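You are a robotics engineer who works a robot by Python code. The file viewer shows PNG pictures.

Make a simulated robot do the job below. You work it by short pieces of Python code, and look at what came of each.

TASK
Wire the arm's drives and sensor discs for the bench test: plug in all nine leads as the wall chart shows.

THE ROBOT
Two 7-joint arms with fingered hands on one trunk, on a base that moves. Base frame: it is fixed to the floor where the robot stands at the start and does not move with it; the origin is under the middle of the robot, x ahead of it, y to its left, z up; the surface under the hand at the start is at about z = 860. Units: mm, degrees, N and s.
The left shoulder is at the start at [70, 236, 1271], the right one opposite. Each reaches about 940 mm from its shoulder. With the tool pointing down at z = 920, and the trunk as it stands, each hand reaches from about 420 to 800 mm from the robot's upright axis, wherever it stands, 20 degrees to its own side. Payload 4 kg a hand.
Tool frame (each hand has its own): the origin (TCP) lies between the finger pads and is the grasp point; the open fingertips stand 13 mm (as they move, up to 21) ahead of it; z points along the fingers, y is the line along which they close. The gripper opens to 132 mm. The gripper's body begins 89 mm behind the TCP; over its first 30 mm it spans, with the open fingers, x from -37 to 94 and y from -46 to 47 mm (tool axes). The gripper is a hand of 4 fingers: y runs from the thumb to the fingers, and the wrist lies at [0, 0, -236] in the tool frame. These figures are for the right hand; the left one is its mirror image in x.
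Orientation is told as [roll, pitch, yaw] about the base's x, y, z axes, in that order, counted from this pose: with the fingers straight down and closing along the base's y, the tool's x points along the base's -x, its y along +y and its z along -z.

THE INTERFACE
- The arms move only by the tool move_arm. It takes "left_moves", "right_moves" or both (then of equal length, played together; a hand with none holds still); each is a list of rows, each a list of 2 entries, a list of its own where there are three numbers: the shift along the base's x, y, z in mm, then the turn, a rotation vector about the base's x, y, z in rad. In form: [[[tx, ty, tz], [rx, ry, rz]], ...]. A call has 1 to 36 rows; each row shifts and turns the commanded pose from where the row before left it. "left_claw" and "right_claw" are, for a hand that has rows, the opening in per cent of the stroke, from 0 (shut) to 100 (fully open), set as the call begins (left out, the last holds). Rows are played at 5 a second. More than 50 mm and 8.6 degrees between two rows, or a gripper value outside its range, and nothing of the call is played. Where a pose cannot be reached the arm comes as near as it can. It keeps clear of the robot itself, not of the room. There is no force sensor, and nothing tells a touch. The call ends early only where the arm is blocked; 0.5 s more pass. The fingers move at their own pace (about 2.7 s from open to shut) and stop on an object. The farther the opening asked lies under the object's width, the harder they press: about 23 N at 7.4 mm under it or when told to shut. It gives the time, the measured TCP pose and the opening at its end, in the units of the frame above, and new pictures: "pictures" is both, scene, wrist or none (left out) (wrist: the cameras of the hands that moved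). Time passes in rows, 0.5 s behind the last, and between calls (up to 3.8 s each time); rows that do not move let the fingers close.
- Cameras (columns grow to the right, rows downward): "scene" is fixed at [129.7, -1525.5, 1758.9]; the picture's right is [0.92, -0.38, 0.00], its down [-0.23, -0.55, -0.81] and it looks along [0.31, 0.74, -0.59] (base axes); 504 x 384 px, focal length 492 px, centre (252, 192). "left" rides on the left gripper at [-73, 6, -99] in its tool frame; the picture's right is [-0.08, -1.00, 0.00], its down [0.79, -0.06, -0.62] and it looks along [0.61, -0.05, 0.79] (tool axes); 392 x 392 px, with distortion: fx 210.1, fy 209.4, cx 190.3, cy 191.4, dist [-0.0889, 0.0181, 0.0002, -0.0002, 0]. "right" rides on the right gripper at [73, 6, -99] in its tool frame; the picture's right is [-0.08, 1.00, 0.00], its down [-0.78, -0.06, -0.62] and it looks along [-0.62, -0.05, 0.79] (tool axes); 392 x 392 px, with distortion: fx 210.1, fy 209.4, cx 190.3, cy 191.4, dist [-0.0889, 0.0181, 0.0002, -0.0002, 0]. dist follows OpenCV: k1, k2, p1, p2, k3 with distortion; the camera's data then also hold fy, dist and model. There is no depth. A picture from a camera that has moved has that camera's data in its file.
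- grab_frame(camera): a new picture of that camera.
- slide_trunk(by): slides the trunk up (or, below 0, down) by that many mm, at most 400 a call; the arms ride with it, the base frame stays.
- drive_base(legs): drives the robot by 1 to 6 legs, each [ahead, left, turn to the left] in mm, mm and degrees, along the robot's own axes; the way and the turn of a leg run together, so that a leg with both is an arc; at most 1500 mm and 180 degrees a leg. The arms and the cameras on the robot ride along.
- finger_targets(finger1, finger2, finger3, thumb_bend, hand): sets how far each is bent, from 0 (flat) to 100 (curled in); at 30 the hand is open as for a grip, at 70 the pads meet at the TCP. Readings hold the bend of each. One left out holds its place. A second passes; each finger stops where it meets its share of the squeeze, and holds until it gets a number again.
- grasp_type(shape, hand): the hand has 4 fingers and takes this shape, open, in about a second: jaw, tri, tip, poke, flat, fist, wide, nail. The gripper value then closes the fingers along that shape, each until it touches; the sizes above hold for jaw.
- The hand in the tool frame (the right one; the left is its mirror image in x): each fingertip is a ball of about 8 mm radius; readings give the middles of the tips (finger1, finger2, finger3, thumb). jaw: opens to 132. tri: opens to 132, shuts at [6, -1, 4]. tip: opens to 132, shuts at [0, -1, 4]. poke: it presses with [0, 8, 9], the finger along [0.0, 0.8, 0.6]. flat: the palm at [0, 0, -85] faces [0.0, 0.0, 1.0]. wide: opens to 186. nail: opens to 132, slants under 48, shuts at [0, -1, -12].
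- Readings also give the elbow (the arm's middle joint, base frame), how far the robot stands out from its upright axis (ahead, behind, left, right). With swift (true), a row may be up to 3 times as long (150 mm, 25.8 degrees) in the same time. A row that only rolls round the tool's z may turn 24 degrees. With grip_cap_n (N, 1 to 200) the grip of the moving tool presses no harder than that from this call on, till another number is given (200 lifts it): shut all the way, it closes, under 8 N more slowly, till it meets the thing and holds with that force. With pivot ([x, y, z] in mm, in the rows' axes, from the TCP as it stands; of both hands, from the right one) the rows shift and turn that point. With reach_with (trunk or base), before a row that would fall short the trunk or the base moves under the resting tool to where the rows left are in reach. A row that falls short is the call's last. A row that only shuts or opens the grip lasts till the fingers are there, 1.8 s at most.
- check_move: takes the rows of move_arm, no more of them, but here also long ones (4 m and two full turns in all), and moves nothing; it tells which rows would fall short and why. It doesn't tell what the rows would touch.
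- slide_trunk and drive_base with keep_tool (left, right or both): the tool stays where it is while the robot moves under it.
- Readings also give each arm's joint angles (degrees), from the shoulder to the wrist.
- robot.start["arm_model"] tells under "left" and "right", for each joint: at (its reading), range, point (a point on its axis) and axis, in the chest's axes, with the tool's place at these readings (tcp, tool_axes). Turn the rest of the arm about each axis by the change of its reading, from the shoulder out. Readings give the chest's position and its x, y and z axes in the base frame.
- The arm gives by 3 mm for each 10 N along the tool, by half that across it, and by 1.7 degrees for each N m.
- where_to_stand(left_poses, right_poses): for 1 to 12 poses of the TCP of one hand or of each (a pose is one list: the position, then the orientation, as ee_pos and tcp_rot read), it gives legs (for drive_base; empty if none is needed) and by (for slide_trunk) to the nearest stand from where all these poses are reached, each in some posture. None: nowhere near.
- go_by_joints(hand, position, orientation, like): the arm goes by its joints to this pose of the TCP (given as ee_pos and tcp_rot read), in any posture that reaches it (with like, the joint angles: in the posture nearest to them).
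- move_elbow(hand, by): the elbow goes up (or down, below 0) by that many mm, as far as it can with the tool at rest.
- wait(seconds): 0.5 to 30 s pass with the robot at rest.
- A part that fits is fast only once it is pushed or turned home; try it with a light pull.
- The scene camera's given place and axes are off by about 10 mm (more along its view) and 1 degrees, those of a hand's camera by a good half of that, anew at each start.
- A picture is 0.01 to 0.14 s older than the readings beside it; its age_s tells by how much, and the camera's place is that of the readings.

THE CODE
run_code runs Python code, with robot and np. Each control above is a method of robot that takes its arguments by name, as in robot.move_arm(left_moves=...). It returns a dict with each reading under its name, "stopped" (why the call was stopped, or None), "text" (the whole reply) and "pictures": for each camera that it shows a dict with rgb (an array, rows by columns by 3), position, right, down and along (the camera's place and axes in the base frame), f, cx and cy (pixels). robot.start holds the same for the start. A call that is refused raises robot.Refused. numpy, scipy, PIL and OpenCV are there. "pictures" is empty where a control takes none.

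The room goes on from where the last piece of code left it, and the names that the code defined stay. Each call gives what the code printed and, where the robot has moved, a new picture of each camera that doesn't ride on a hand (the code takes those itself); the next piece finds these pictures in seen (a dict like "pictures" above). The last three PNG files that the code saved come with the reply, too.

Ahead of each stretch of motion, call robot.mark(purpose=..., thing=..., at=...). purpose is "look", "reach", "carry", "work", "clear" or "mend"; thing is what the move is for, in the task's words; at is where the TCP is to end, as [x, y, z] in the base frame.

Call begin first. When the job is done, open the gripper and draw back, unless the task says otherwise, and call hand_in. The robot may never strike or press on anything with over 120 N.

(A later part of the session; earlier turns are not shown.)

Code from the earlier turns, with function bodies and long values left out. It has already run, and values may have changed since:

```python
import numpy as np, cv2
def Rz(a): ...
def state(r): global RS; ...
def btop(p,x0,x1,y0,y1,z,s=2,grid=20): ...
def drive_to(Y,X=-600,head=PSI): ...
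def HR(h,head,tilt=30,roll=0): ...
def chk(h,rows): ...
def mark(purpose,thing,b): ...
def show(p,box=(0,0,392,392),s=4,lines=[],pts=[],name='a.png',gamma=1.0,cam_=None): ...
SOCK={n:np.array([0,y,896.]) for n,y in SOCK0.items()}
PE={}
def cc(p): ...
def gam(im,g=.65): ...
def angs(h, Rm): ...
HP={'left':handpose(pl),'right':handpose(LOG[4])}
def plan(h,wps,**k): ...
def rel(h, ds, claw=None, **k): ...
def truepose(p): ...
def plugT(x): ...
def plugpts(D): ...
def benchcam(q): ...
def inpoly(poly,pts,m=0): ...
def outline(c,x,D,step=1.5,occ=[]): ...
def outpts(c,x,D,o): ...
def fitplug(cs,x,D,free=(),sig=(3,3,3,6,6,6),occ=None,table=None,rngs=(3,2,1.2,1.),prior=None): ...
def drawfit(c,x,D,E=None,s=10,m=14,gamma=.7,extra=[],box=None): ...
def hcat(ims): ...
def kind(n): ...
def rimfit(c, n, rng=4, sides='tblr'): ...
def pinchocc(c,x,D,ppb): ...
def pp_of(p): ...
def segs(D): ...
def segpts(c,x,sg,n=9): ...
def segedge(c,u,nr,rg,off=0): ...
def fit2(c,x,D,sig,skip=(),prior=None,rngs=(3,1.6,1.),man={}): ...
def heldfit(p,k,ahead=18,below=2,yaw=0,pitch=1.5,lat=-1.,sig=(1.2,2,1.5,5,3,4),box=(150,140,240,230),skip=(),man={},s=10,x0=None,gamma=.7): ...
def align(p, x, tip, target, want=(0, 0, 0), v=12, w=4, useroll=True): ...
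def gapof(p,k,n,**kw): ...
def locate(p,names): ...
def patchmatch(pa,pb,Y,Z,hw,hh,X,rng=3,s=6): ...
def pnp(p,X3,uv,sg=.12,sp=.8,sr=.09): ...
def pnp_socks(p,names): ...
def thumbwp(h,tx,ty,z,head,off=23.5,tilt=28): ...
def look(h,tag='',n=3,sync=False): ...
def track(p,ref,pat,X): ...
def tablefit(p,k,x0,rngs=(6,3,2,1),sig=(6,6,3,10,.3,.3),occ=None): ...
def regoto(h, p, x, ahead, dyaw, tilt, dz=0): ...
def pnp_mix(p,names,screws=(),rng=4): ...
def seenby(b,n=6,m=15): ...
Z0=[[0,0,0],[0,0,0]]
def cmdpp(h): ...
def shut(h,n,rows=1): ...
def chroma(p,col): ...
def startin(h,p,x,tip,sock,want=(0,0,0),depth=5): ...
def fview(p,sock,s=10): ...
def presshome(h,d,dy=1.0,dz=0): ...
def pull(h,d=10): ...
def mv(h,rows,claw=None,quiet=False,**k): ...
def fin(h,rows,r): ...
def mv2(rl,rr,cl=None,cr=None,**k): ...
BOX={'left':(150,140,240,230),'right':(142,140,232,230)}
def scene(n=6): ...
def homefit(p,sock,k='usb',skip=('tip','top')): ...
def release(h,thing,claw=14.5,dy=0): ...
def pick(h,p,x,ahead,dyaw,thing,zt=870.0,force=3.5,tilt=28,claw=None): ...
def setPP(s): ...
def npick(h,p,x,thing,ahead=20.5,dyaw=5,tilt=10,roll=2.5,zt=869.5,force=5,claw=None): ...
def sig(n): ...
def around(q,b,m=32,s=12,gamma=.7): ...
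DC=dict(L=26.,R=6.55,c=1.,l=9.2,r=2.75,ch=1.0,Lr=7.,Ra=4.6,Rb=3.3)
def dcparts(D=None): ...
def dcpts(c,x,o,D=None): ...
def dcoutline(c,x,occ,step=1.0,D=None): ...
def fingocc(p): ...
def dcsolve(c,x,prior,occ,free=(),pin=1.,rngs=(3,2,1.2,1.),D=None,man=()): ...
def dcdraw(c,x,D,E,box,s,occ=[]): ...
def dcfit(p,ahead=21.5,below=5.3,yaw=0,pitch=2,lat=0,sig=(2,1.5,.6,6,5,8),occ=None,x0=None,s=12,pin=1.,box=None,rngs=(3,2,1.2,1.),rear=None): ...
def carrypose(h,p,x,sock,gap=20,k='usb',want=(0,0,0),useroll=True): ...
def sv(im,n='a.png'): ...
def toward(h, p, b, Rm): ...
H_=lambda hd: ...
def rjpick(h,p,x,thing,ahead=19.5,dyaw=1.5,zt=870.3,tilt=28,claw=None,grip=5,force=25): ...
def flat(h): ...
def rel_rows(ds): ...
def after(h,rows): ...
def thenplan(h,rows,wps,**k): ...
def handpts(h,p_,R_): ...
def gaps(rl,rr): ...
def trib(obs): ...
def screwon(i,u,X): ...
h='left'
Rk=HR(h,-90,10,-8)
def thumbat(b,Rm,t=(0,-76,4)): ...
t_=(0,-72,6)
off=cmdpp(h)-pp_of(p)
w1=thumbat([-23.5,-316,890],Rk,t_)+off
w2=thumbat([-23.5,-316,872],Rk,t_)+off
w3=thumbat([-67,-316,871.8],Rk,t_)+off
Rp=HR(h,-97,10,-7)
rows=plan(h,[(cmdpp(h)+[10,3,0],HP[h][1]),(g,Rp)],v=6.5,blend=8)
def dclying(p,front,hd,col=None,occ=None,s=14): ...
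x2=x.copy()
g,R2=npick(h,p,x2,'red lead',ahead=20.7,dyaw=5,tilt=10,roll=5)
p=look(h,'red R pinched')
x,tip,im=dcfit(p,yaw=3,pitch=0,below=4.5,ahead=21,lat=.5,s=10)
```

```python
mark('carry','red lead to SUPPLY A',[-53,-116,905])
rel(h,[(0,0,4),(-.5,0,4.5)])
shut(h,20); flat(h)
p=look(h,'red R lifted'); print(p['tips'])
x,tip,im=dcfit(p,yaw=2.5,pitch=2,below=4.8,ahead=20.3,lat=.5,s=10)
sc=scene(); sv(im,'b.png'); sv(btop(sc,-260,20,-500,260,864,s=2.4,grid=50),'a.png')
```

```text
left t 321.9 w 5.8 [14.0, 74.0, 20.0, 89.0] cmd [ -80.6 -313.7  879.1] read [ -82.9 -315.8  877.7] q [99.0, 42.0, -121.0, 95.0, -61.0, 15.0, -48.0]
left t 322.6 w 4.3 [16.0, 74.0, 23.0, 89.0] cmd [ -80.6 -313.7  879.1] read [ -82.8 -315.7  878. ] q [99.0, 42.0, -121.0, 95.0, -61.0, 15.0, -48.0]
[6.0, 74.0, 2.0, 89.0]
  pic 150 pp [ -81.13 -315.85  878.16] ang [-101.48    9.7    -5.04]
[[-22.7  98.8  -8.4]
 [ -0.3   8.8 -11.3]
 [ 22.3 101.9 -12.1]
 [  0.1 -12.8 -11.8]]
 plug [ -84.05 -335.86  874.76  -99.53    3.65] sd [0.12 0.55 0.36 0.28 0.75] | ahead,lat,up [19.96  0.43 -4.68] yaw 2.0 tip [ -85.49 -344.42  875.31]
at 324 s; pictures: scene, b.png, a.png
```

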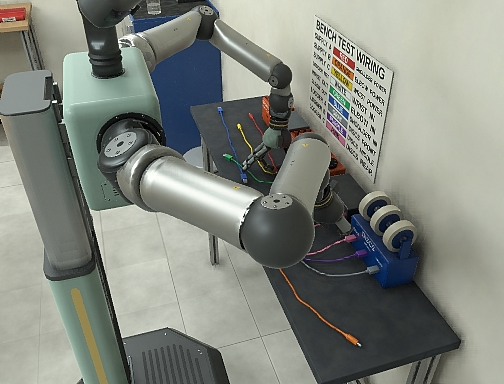

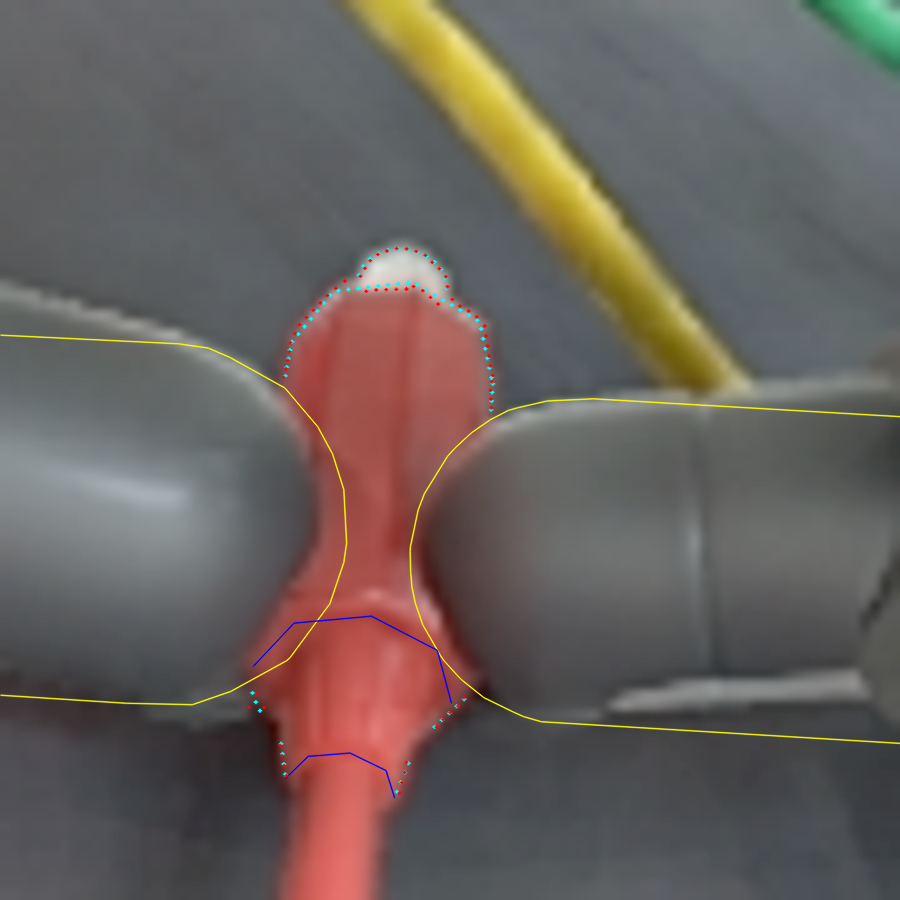

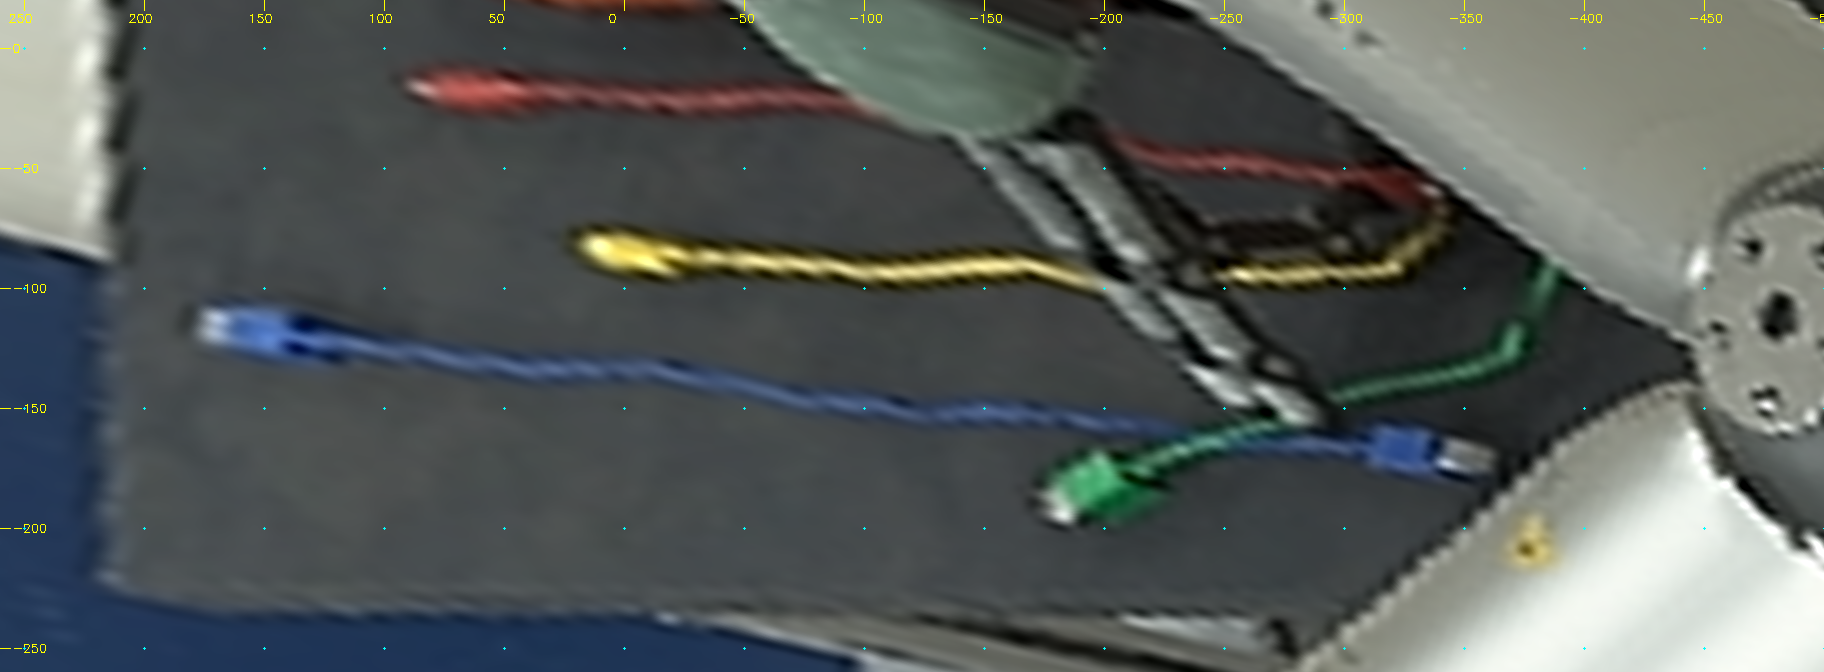

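```python
g,R2=carrypose(h,p,x,'SUP_A',20,'dc',want=(-3.2,2,0)); print(g,angs(h,R2))
rows=plan(h,[([-84,-313,905],HR(h,-99,10,-5)),([-92,-280,962],HR(h,-56,9,-5)),([-78,-175,972],HR(h,-16,8,-5)),([-57,-120,932],HR(h,-6,8,-5)),(g,R2)],v=30,w=7.5,blend=20)
chk(h,rows)
mark('carry','red lead to SUPPLY A',g); mv(h,rows)
p=look(h,'red R at SUP_A'); show(p,(0,0,392,392),3,name='a.png',gamma=.8)
nm,uv=pnp_mix(p,['SUP_A','SUP_B','SUP_C','SH_OUT','SH_IN']); print(PE[p['i']].round(2))
x,tip,im=dcfit(p,yaw=2,pitch=3,below=4.7,ahead=20,lat=.5,s=10); sv(hcat([im,fview(p,'SUP_A')]),'b.png')
sc=scene(); sv(btop(sc,-260,20,-500,260,864,s=2.4,grid=50),'c.png')
```

```text
[ -52.48264439 -115.62411397  903.87706856] [-5.00375886  8.04805378 -5.09853558]
17 every row is in reach
left fingertips at the last pose, as now bent (base frame): [[695.0, -209.0, 905.0], [731.0, -124.0, 903.0], [738.0, -219.0, 916.0], [735.0, -102.0, 902.0]]
left t 327.5 w 100.5 [4.0, 74.0, 1.0, 89.0] cmd [ -52.5 -115.6  903.9] read [ -53.3 -119.6  902.7] q [99.0, 66.0, -115.0, 91.0, -63.0, 5.0, 21.0]
  pic 151 pp [ -53.56 -119.03  903.53] ang [-5.22  8.15 -4.85]
  pnp {'SUP_A': [-0.08, 0.01], 'SUP_B': [0.1, 0.02]} sd [0.55 0.17 0.33] pp [ -52.6  -118.79  903.96]
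[ 0.98  0.17  0.43 -0.   -0.    0.01]
 plug [ -32.31 -119.6   900.19   -3.54    2.38] sd [0.51 0.09 0.36 0.28 0.72] | ahead,lat,up [20.12  0.44 -4.6 ] yaw 1.7 tip [ -23.64 -120.14  900.55]
at 328 s; pictures: scene, a.png, b.png, c.png
```

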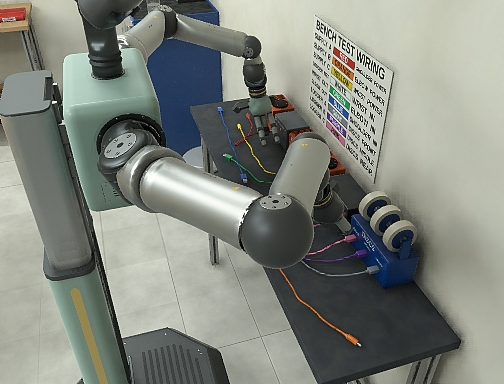

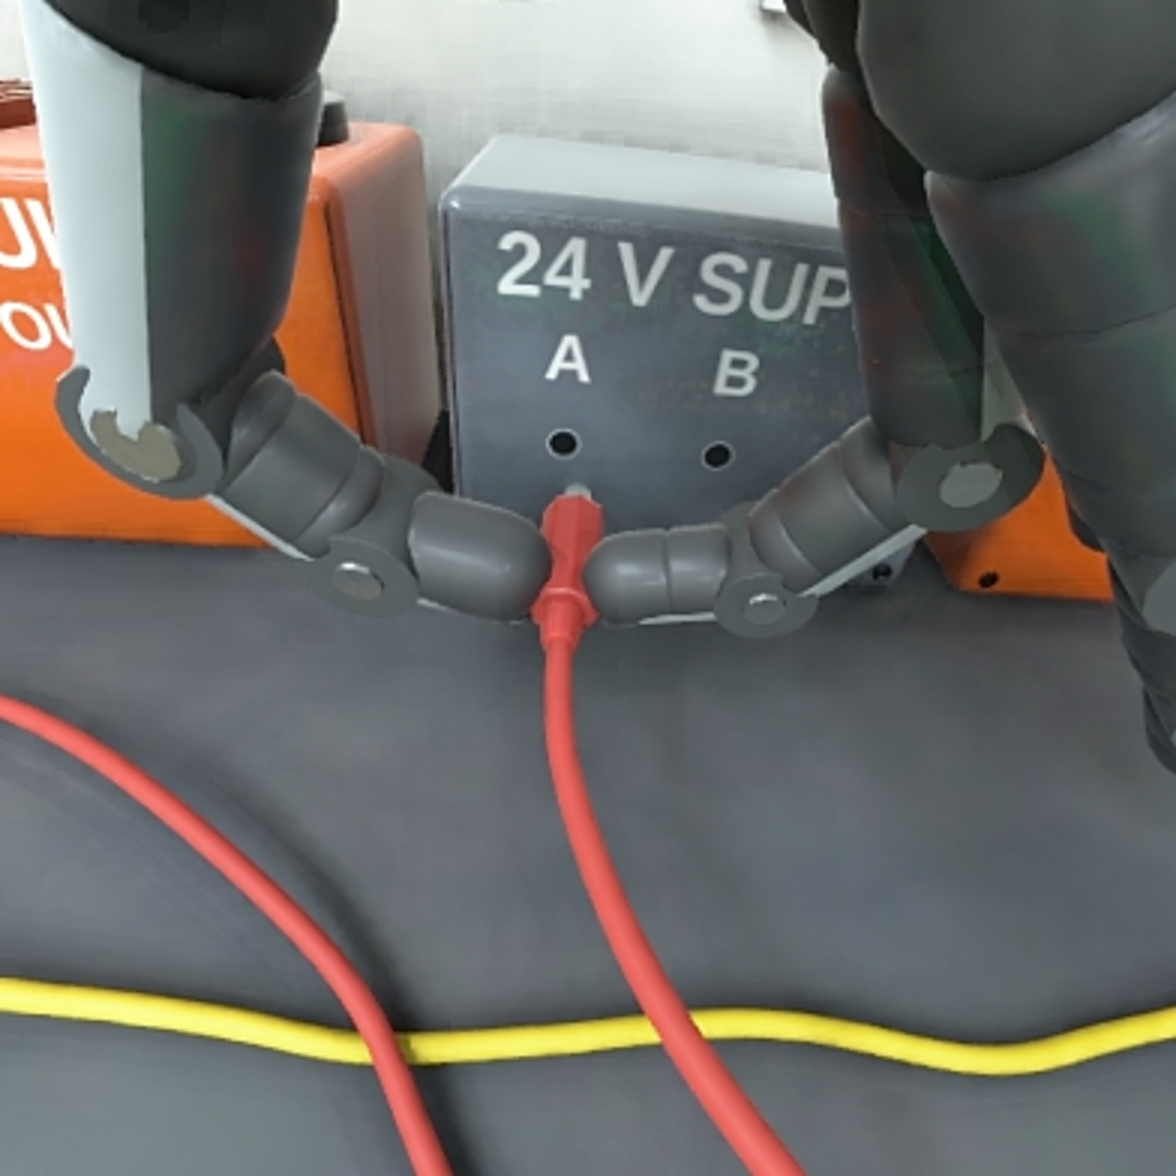

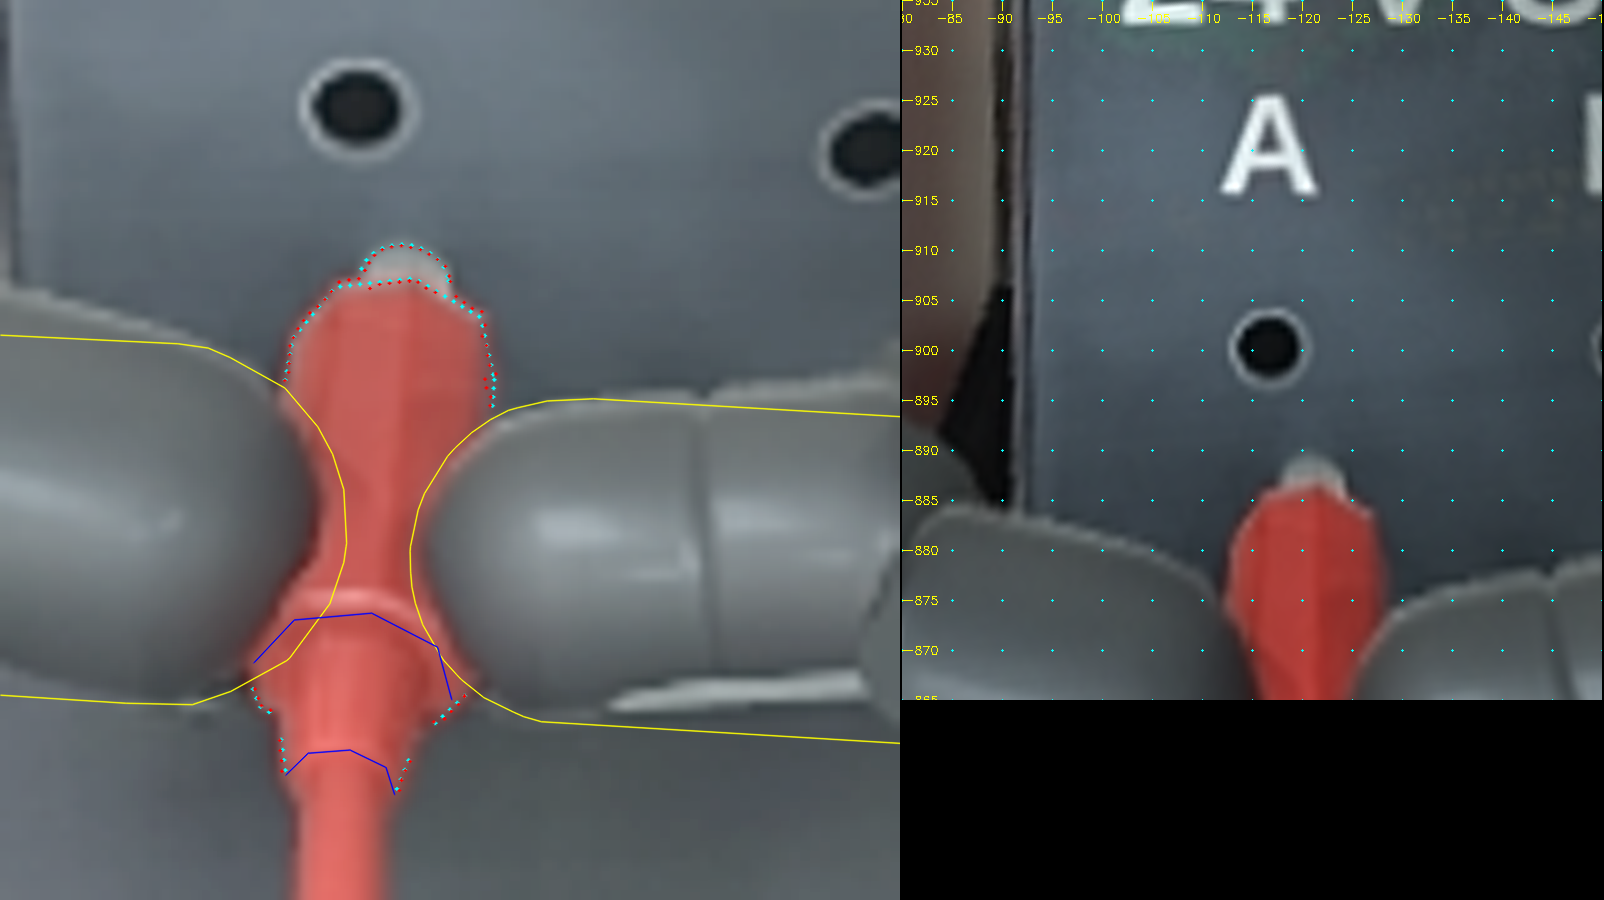

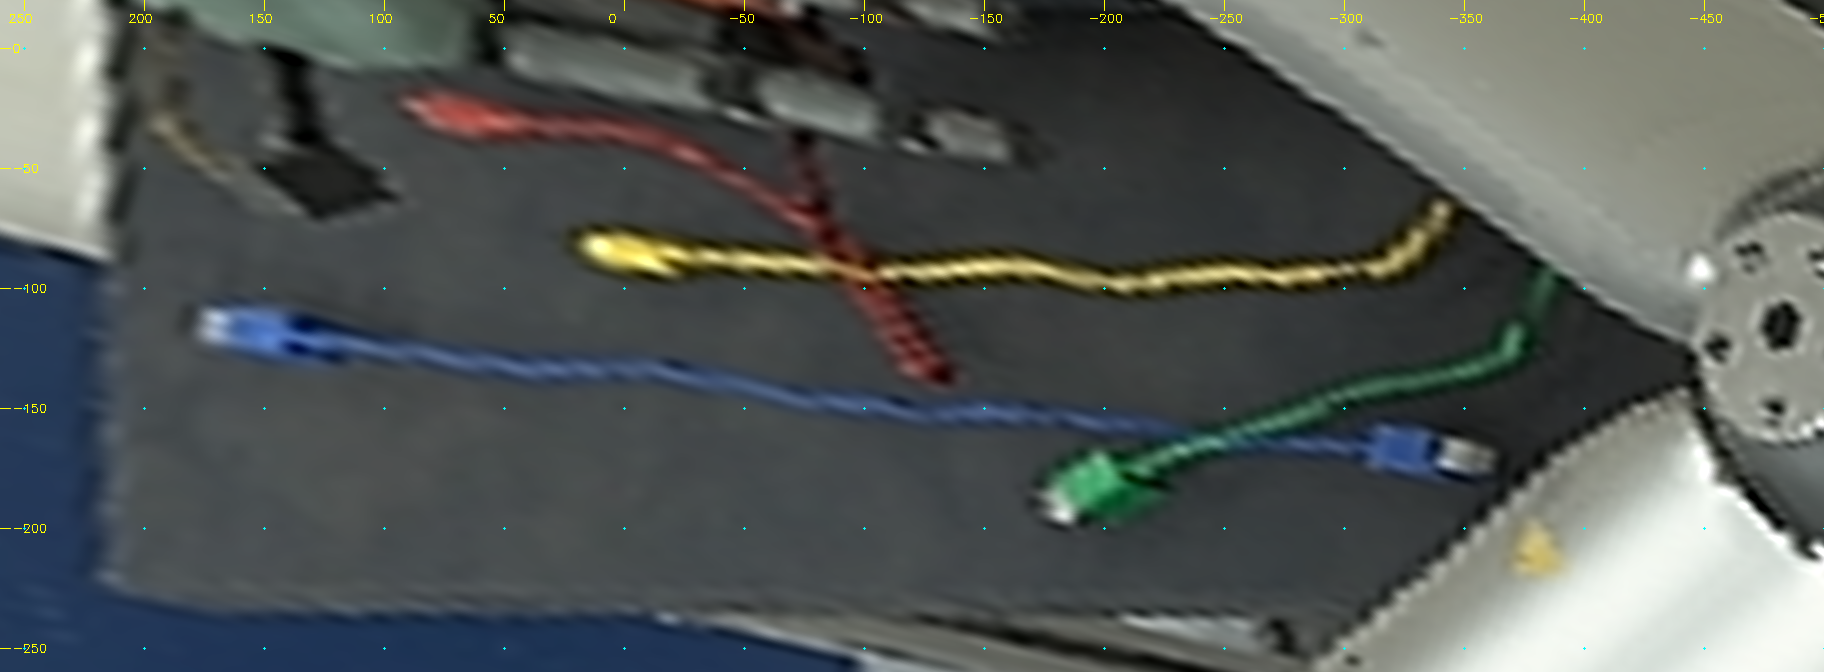

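```python
nm,uv=pnp_mix(p,['SUP_A','SUP_B'],screws=('pR','eL')); print(PE[p['i']].round(2))
x,tip,im=dcfit(p,yaw=2,pitch=3,below=4.7,ahead=20,lat=.5,s=10)
assert abs(tip[2]-900.5)<.8 and abs(tip[1]+120.1)<.6
pref=p; mark('work','red lead into SUPPLY A',SOCK['SUP_A']+[-20,1,4])
startin(h,p,x,tip+[0,0,-.2],'SUP_A',want=(-3.2,2,0),depth=4)
p=look(h,'red R started')
patA=[(-116.8,920.5,7,7),(-152.8,920.5,7,7),(-112,940,11,9),(-138,940,14,9),(-152.8,900.2,6,6),(-205,867.8,5,5),(-240.7,867.8,5,5)]
track(p,pref,patA,-3.6)
x,tip,im=dcfit(p,yaw=2,pitch=3,below=4.7,ahead=20,lat=.5,s=10,pin=0); sv(hcat([im,fview(p,'SUP_A')]),'b.png')
```

```text
pnp {'SUP_A': [-0.04, 0.02], 'SUP_B': [-0.2, 0.03], 'pR': [2.1, -0.18], 'eL': [-0.13, 0.16]} sd [0.31 0.14 0.21] pp [ -51.75 -118.85  903.46]
[ 1.83  0.05 -0.06  0.04 -0.01  0.03]
 plug [ -31.48 -119.65  899.71   -3.52    2.38] sd [0.51 0.09 0.36 0.28 0.73] | ahead,lat,up [20.11  0.44 -4.59] yaw 1.7 tip [ -22.8  -120.18  900.07]
 tip shift [15.1   3.38  0.33] turn [0.02 0.38 0.32]
left t 329.4 w 100.1 [4.0, 74.0, 1.0, 89.0] cmd [ -29.4 -112.4  904.4] read [ -32.2 -116.   902.1] q [100.0, 62.0, -117.0, 85.0, -62.0, 8.0, 20.0]
  pic 152 pp [ -32.11 -115.02  902.43] ang [-4.86  7.88 -5.18]
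  tracked 6 rms 0.1 pp [ -30.57 -114.56  903.29]
 plug [ -10.41 -116.15  900.72   -4.75    6.09] sd [0.49 0.11 0.35 0.3  1.18] | ahead,lat,up [19.83  0.09 -4.7 ] yaw 0.1 tip [  -1.79 -116.87  901.64]
at 329 s; pictures: scene, b.png
```

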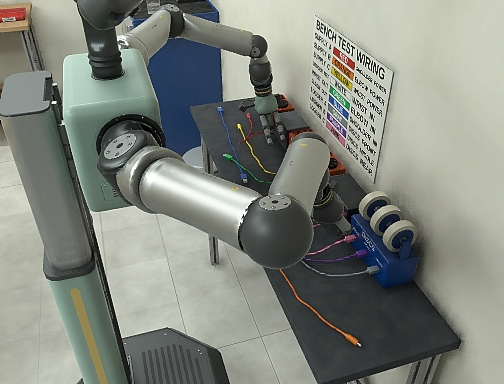

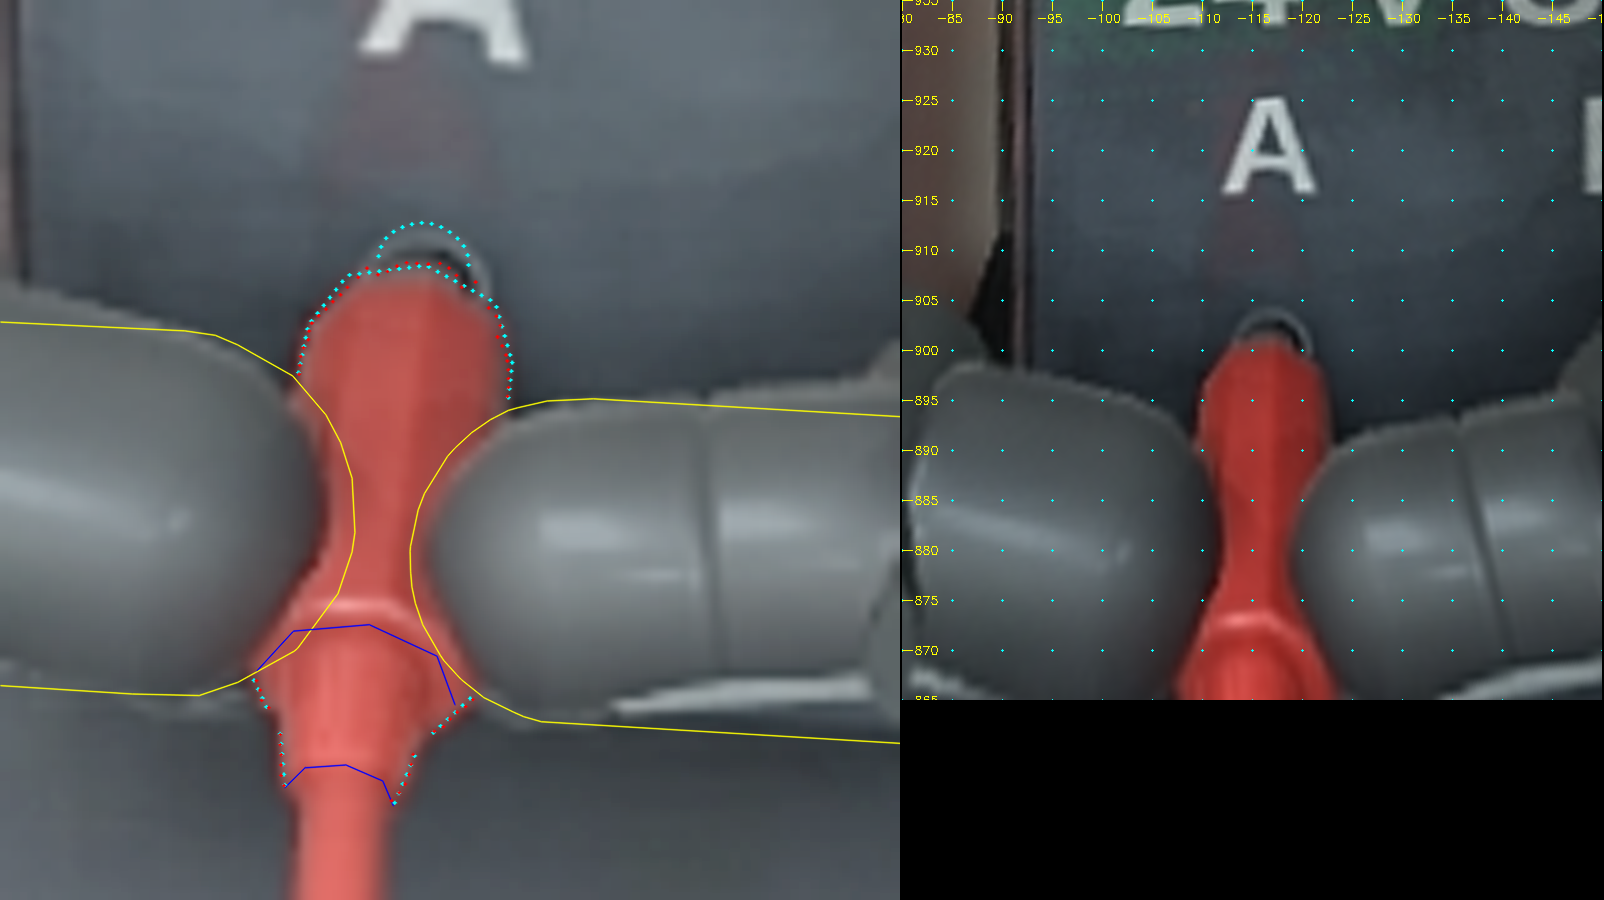

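```python
rel(h,[(1.4,-.9,.9,0,0,-.4),(2.2,-.6,.5,0,0,-.5),(2.2,-.3,.2,0,0,-.5),(1.5,0,.5),(1.5,0,-1),(1.2,0,.5),(1,0,0),(0,0,0)])
p=look(h,'red R pressed'); track(p,pref,patA,-3.6)
x,tip,im=dcfit(p,yaw=3,pitch=2,below=4.7,ahead=19.6,lat=.5,s=10,pin=0); sv(hcat([im,fview(p,'SUP_A')]),'b.png')
```

```text
left t 331.1 w 100.1 [4.0, 74.0, 1.0, 89.0] cmd [ -18.3 -114.2  906. ] read [ -25.5 -114.7  904.4] q [99.0, 60.0, -117.0, 83.0, -63.0, 10.0, 19.0]
  pic 153 pp [ -25.36 -114.55  904.38] ang [-5.58  7.36 -5.19]
  tracked 5 rms 0.04 pp [ -23.94 -115.28  904.49]
 plug [  -4.69 -116.35  900.37   -3.19    1.77] sd [0.51 0.12 0.35 0.31 1.  ] | ahead,lat,up [19.14  0.   -4.72] yaw 2.4 tip [   3.99 -116.83  900.64]
at 331 s; pictures: scene, b.png
```

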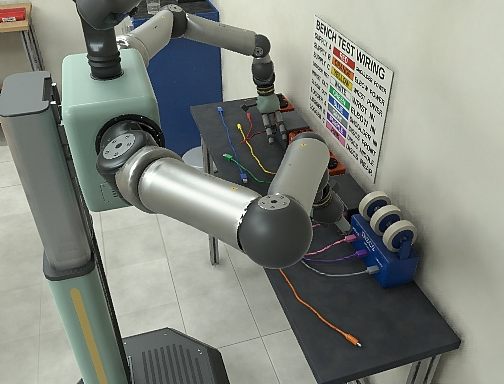

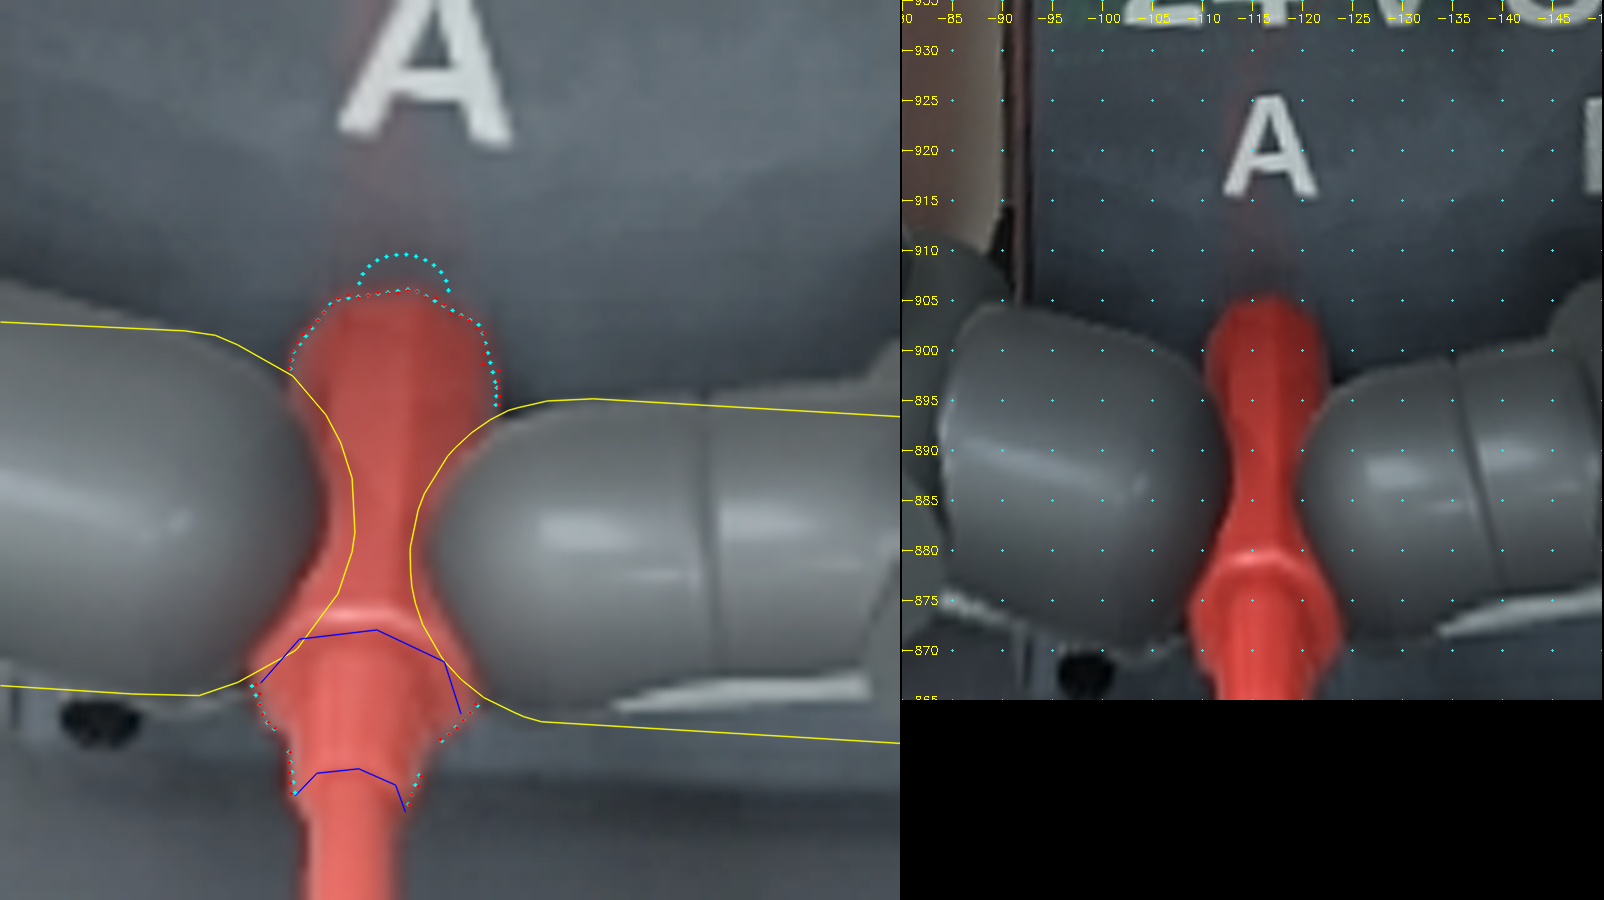

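```python
rel(h,[(-3.7,0,0),(-3.7,-.3,0),(-3.2,-.3,0),(0,0,0)])
p=look(h,'red R pulled'); track(p,pref,patA,-3.6)
x,tip,im=dcfit(p,yaw=3,pitch=1,below=4.7,ahead=20,lat=.4,s=10,pin=0); sv(hcat([im,fview(p,'SUP_A')]),'b.png')
```

```text
left t 332.1 w 100.6 [4.0, 74.0, 1.0, 89.0] cmd [ -28.9 -114.8  906. ] read [ -26.2 -116.   905. ] q [100.0, 62.0, -117.0, 84.0, -63.0, 9.0, 19.0]
  pic 154 pp [ -25.77 -115.3   904.76] ang [-5.76  7.87 -5.16]
  tracked 5 rms 0.03 pp [ -24.61 -115.89  905.38]
 plug [  -4.81 -116.41  900.54   -2.3    -0.2 ] sd [0.54 0.12 0.37 0.32 0.93] | ahead,lat,up [19.82  0.27 -4.77] yaw 3.4 tip [   3.89 -116.76  900.51]
at 332 s; pictures: scene, b.png
```

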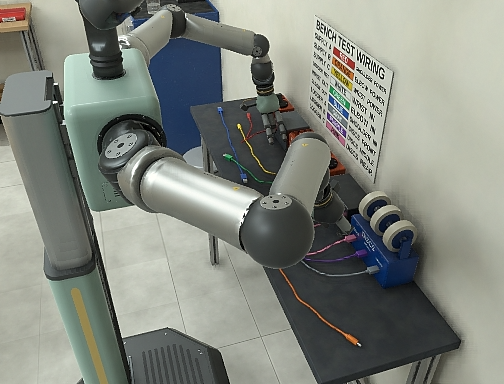

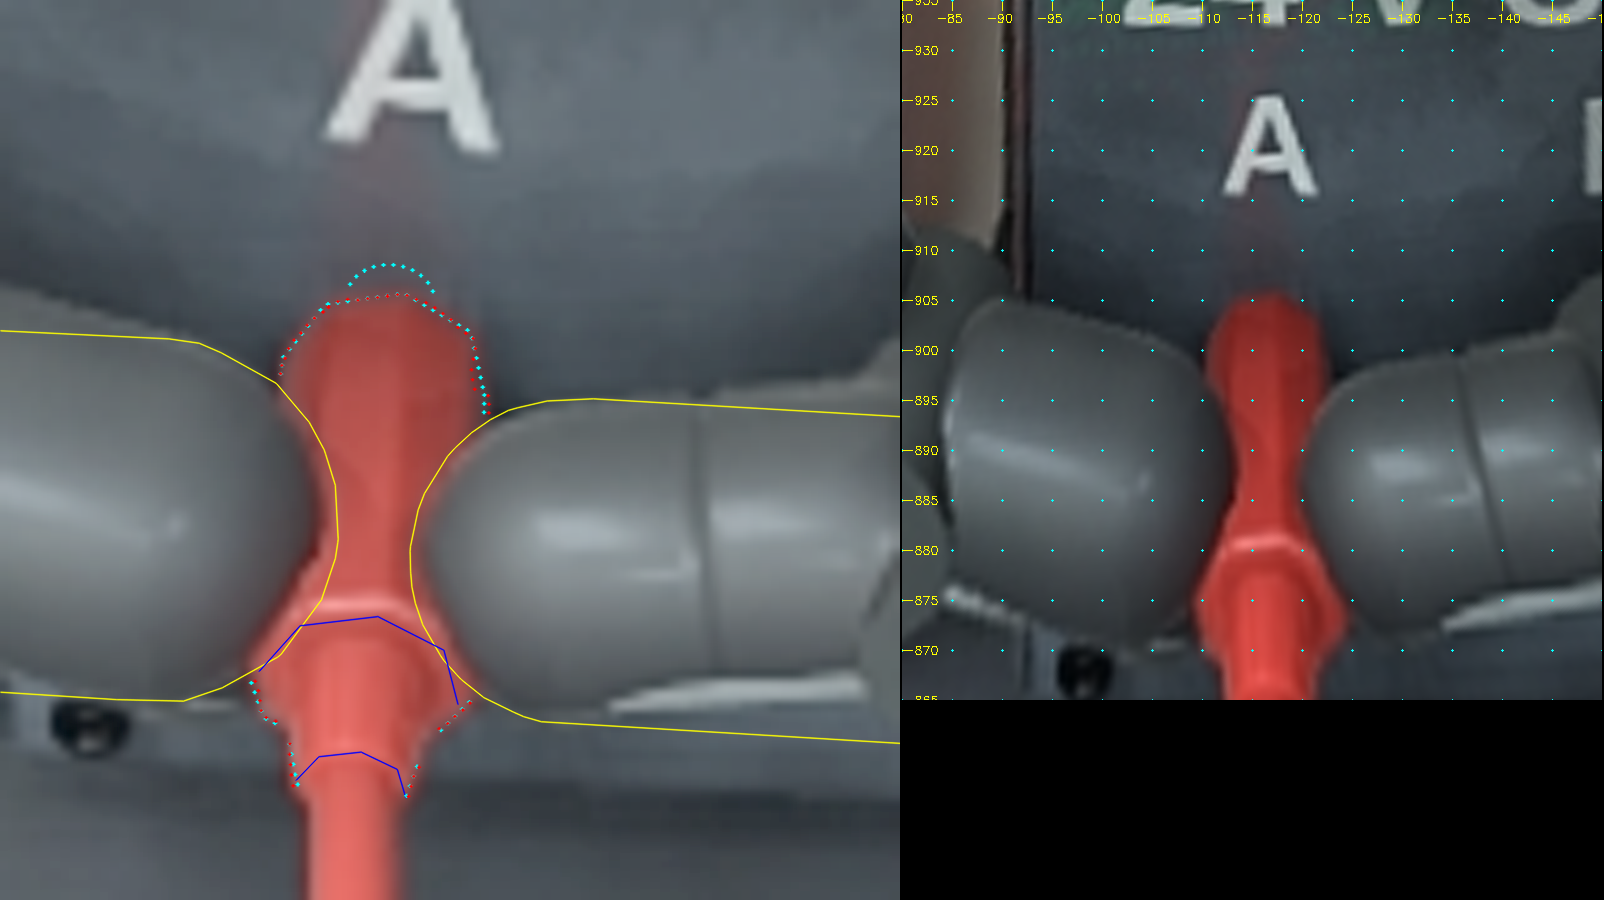

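```python
setPP('nail')
rl=thenplan('left',rel_rows([(2,0,0),(0,0,0),(0,0,2),(-2,0,9)]),[([-45,-120,945],HR('left',-8,10,-4)),([-110,-200,985],HR('left',-42,20,-2)),([-178,-335,988],HR('left',-84,28))],v=34,w=7.8,blend=20)
mark('clear','red lead',[-178,-335,975])
setPP('tip')
rr=plan('right',[([-150,-690,995],HR('right',70,28)),([-185,-570,975],HR('right',105,28))],v=26,w=6,blend=20)
print(len(rl),len(rr)); gaps(rl,rr)
print(robot.check_move(left_moves=rl+[Z0]*(len(rr)-len(rl)),right_moves=rr+[Z0]*(len(rl)-len(rr)))['text'][:300])
```

```text
17 14
gaps [464, 461, 457, 453, 449, 440, 422, 403, 375, 345, 312, 278, 245, 218, 202, 197, 193, 187]
every row is in reach
left fingertips at the last pose, as now bent (base frame): [[489.0, -306.0, 974.0], [580.0, -324.0, 986.0], [487.0, -346.0, 999.0], [602.0, -323.0, 987.0]]
right fingertips at the last pose, as now bent (base frame): [[468.0, -600.0, 979.0], [544.0, -556.0, 975.0], [460.0, -56
at 332 s; pictures: scene
```

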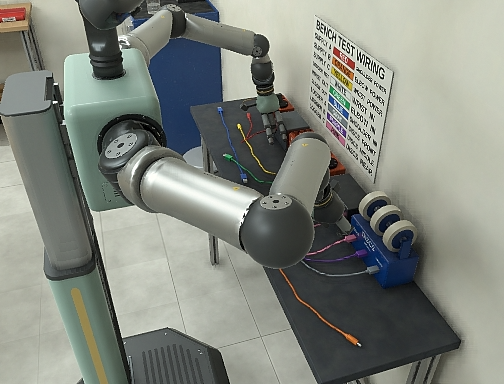

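```python
mv2(rl,[Z0]*3+rr,19,19)
state(robot.grasp_type(shape='tip',hand='left'))
mark('reach','green lead',[-200,-205,871])
drive_to(-275)
pl=look('left','stand3',sync=True); h='right'; p=look(h,'stand3',sync=True)
a=show(p,(0,0,392,392),2,name=None,gamma=.8); b=show(pl,(0,0,392,392),2,name=None,gamma=.8); sv(hcat([a,b]),'a.png')
sv(gam(hcat([btop(cc(p),-250,-140,-260,-120,872.9,s=6,grid=10),btop(cc(pl),-250,-140,-260,-120,872.9,s=6,grid=10)]),.8),'b.png')
```

```text
left t 336.6 w 23.3 [2.0, 68.0, 1.0, 51.0] cmd [-177.4 -342.6  973.6] read [-177.8 -343.9  974.2] q [107.0, 73.0, -113.0, 128.0, -57.0, 13.0, -26.0]
right t 336.6 w 25.4 [1.0, 62.0, 1.0, 62.0] cmd [-185. -570.  975.] read [-186.6 -568.1  975.9] q [105.0, 36.0, -112.0, 121.0, -46.0, 14.0, -18.0]
aim [ 175. -227.    0.] got [173.4, -223.1, -4.5] None 340.0
  pic 155 pp [-180.24  -58.6   973.43] ang [-83.52  28.2   -0.04]
  pic 156 pp [-188.12 -281.95  975.29] ang [105.68  28.08   0.05]
at 340 s; pictures: scene, a.png, b.png
```

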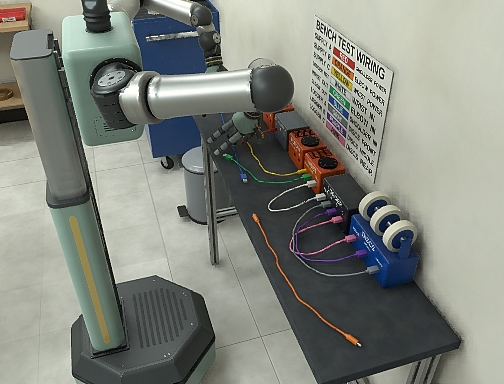

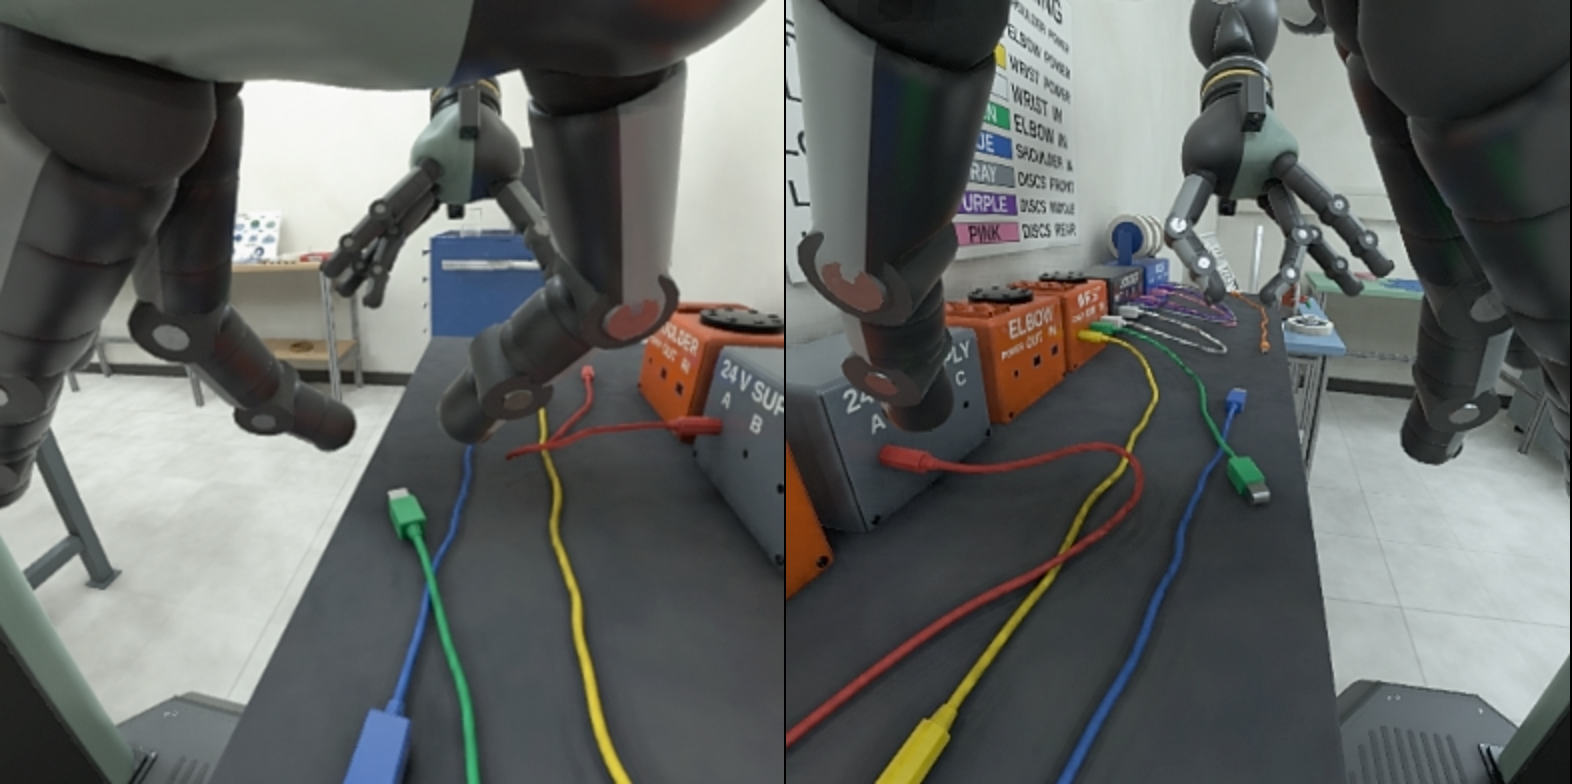

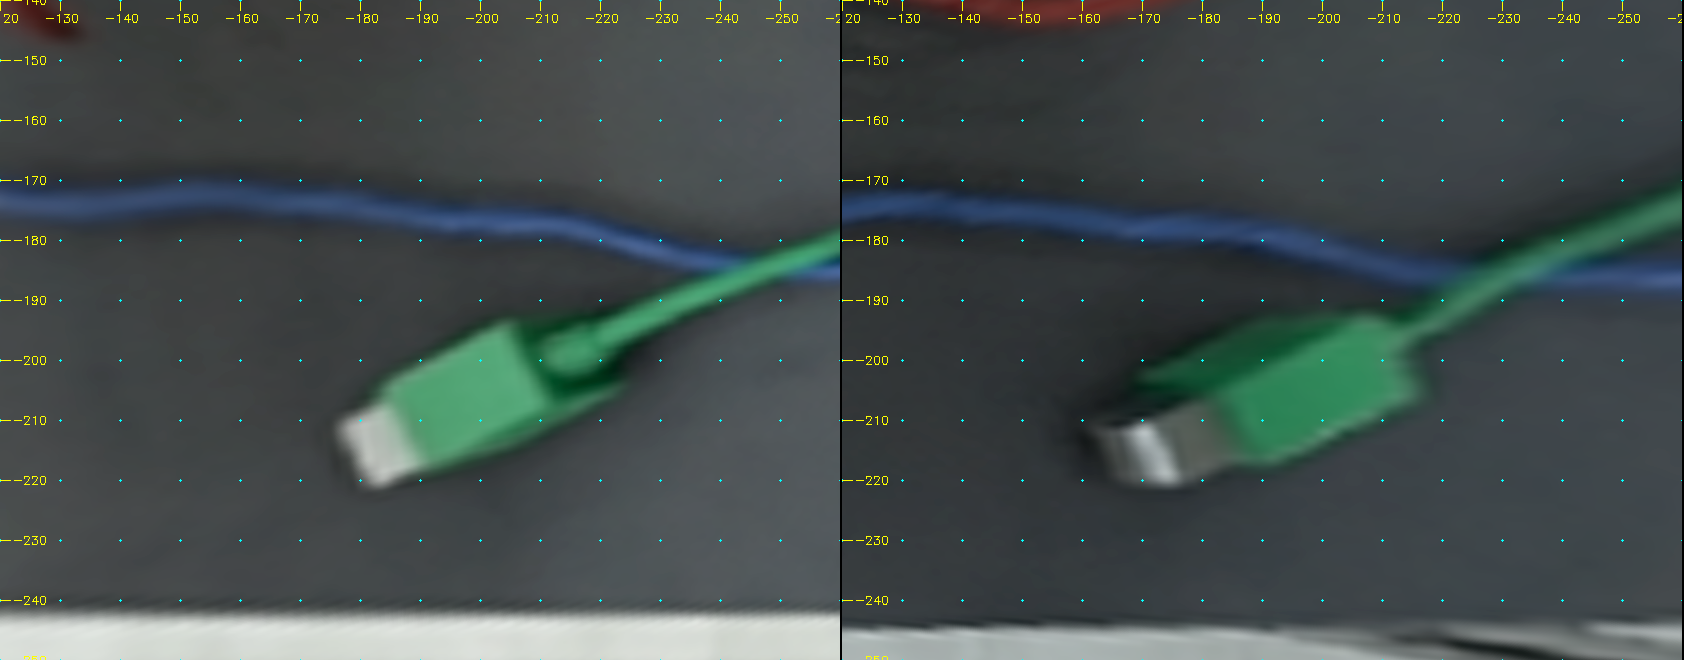

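```python
def rjdown(h,p,x,thing,ahead=19.3,dyaw=1.5,zt=870.4,tilt=28,claw=19,v=14):
    s=1 if h=='left' else -1
    p0,d,R2=regoto(h,p,np.array(x,float),ahead,-s*dyaw,tilt); g=p0+d; g[2]=zt+p0[2]-pp_of(p)[2]
    mark('reach',thing,g)
    rows=plan(h,[(g+Rz(x[3])@[-4,0,24],R2),(g,R2)],v=v,blend=10); return rows,g
rows,g=rjdown(h,p,[-210.8,-186.5,866.65,115,0,0],'green lead',v=16,zt=870.7); print(len(rows))
mv(h,rows,19)
p=look(h,'green L down'); 
x,tip,im=heldfit(p,'rj',ahead=19.8,below=4,yaw=-1.5,pitch=-1,lat=0,s=10,sig=(2,2,.8,5,3,2),box=BOX[h]); sv(hcat([im,show(p,(0,0,392,392),2,name=None,gamma=.8)]),'b.png')
```

```text
regrip shift [-13.6  78.4   0. ]
10
right t 342.5 w 25.9 [1.0, 63.0, 1.0, 62.0] cmd [-201.7 -203.5  870.7] read [-201.6 -203.3  872.1] q [92.0, 19.0, -116.0, 106.0, -41.0, 9.0, -29.0]
  pic 157 pp [-201.63 -203.27  871.27] ang [116.18  27.87  -0.17]
 plug [-212.5  -184.41  866.18  116.91   -0.23    0.87] sd [0.39 0.89 0.43 0.75 0.51 1.21] | from pp [21.72  1.43 -5.1 ] tip [-218.02 -173.53  866.13]
   {'sideL': 0.46, 'botL': 0.35, 'topL': -0.09, 'tipL': 0.09, 'frL': 0.23, 'sideR': 0.5, 'botR': -0.23, 'topR': -0.07, 'tipR': -0.12, 'frR': 0.12}
at 342 s; pictures: scene, b.png
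```

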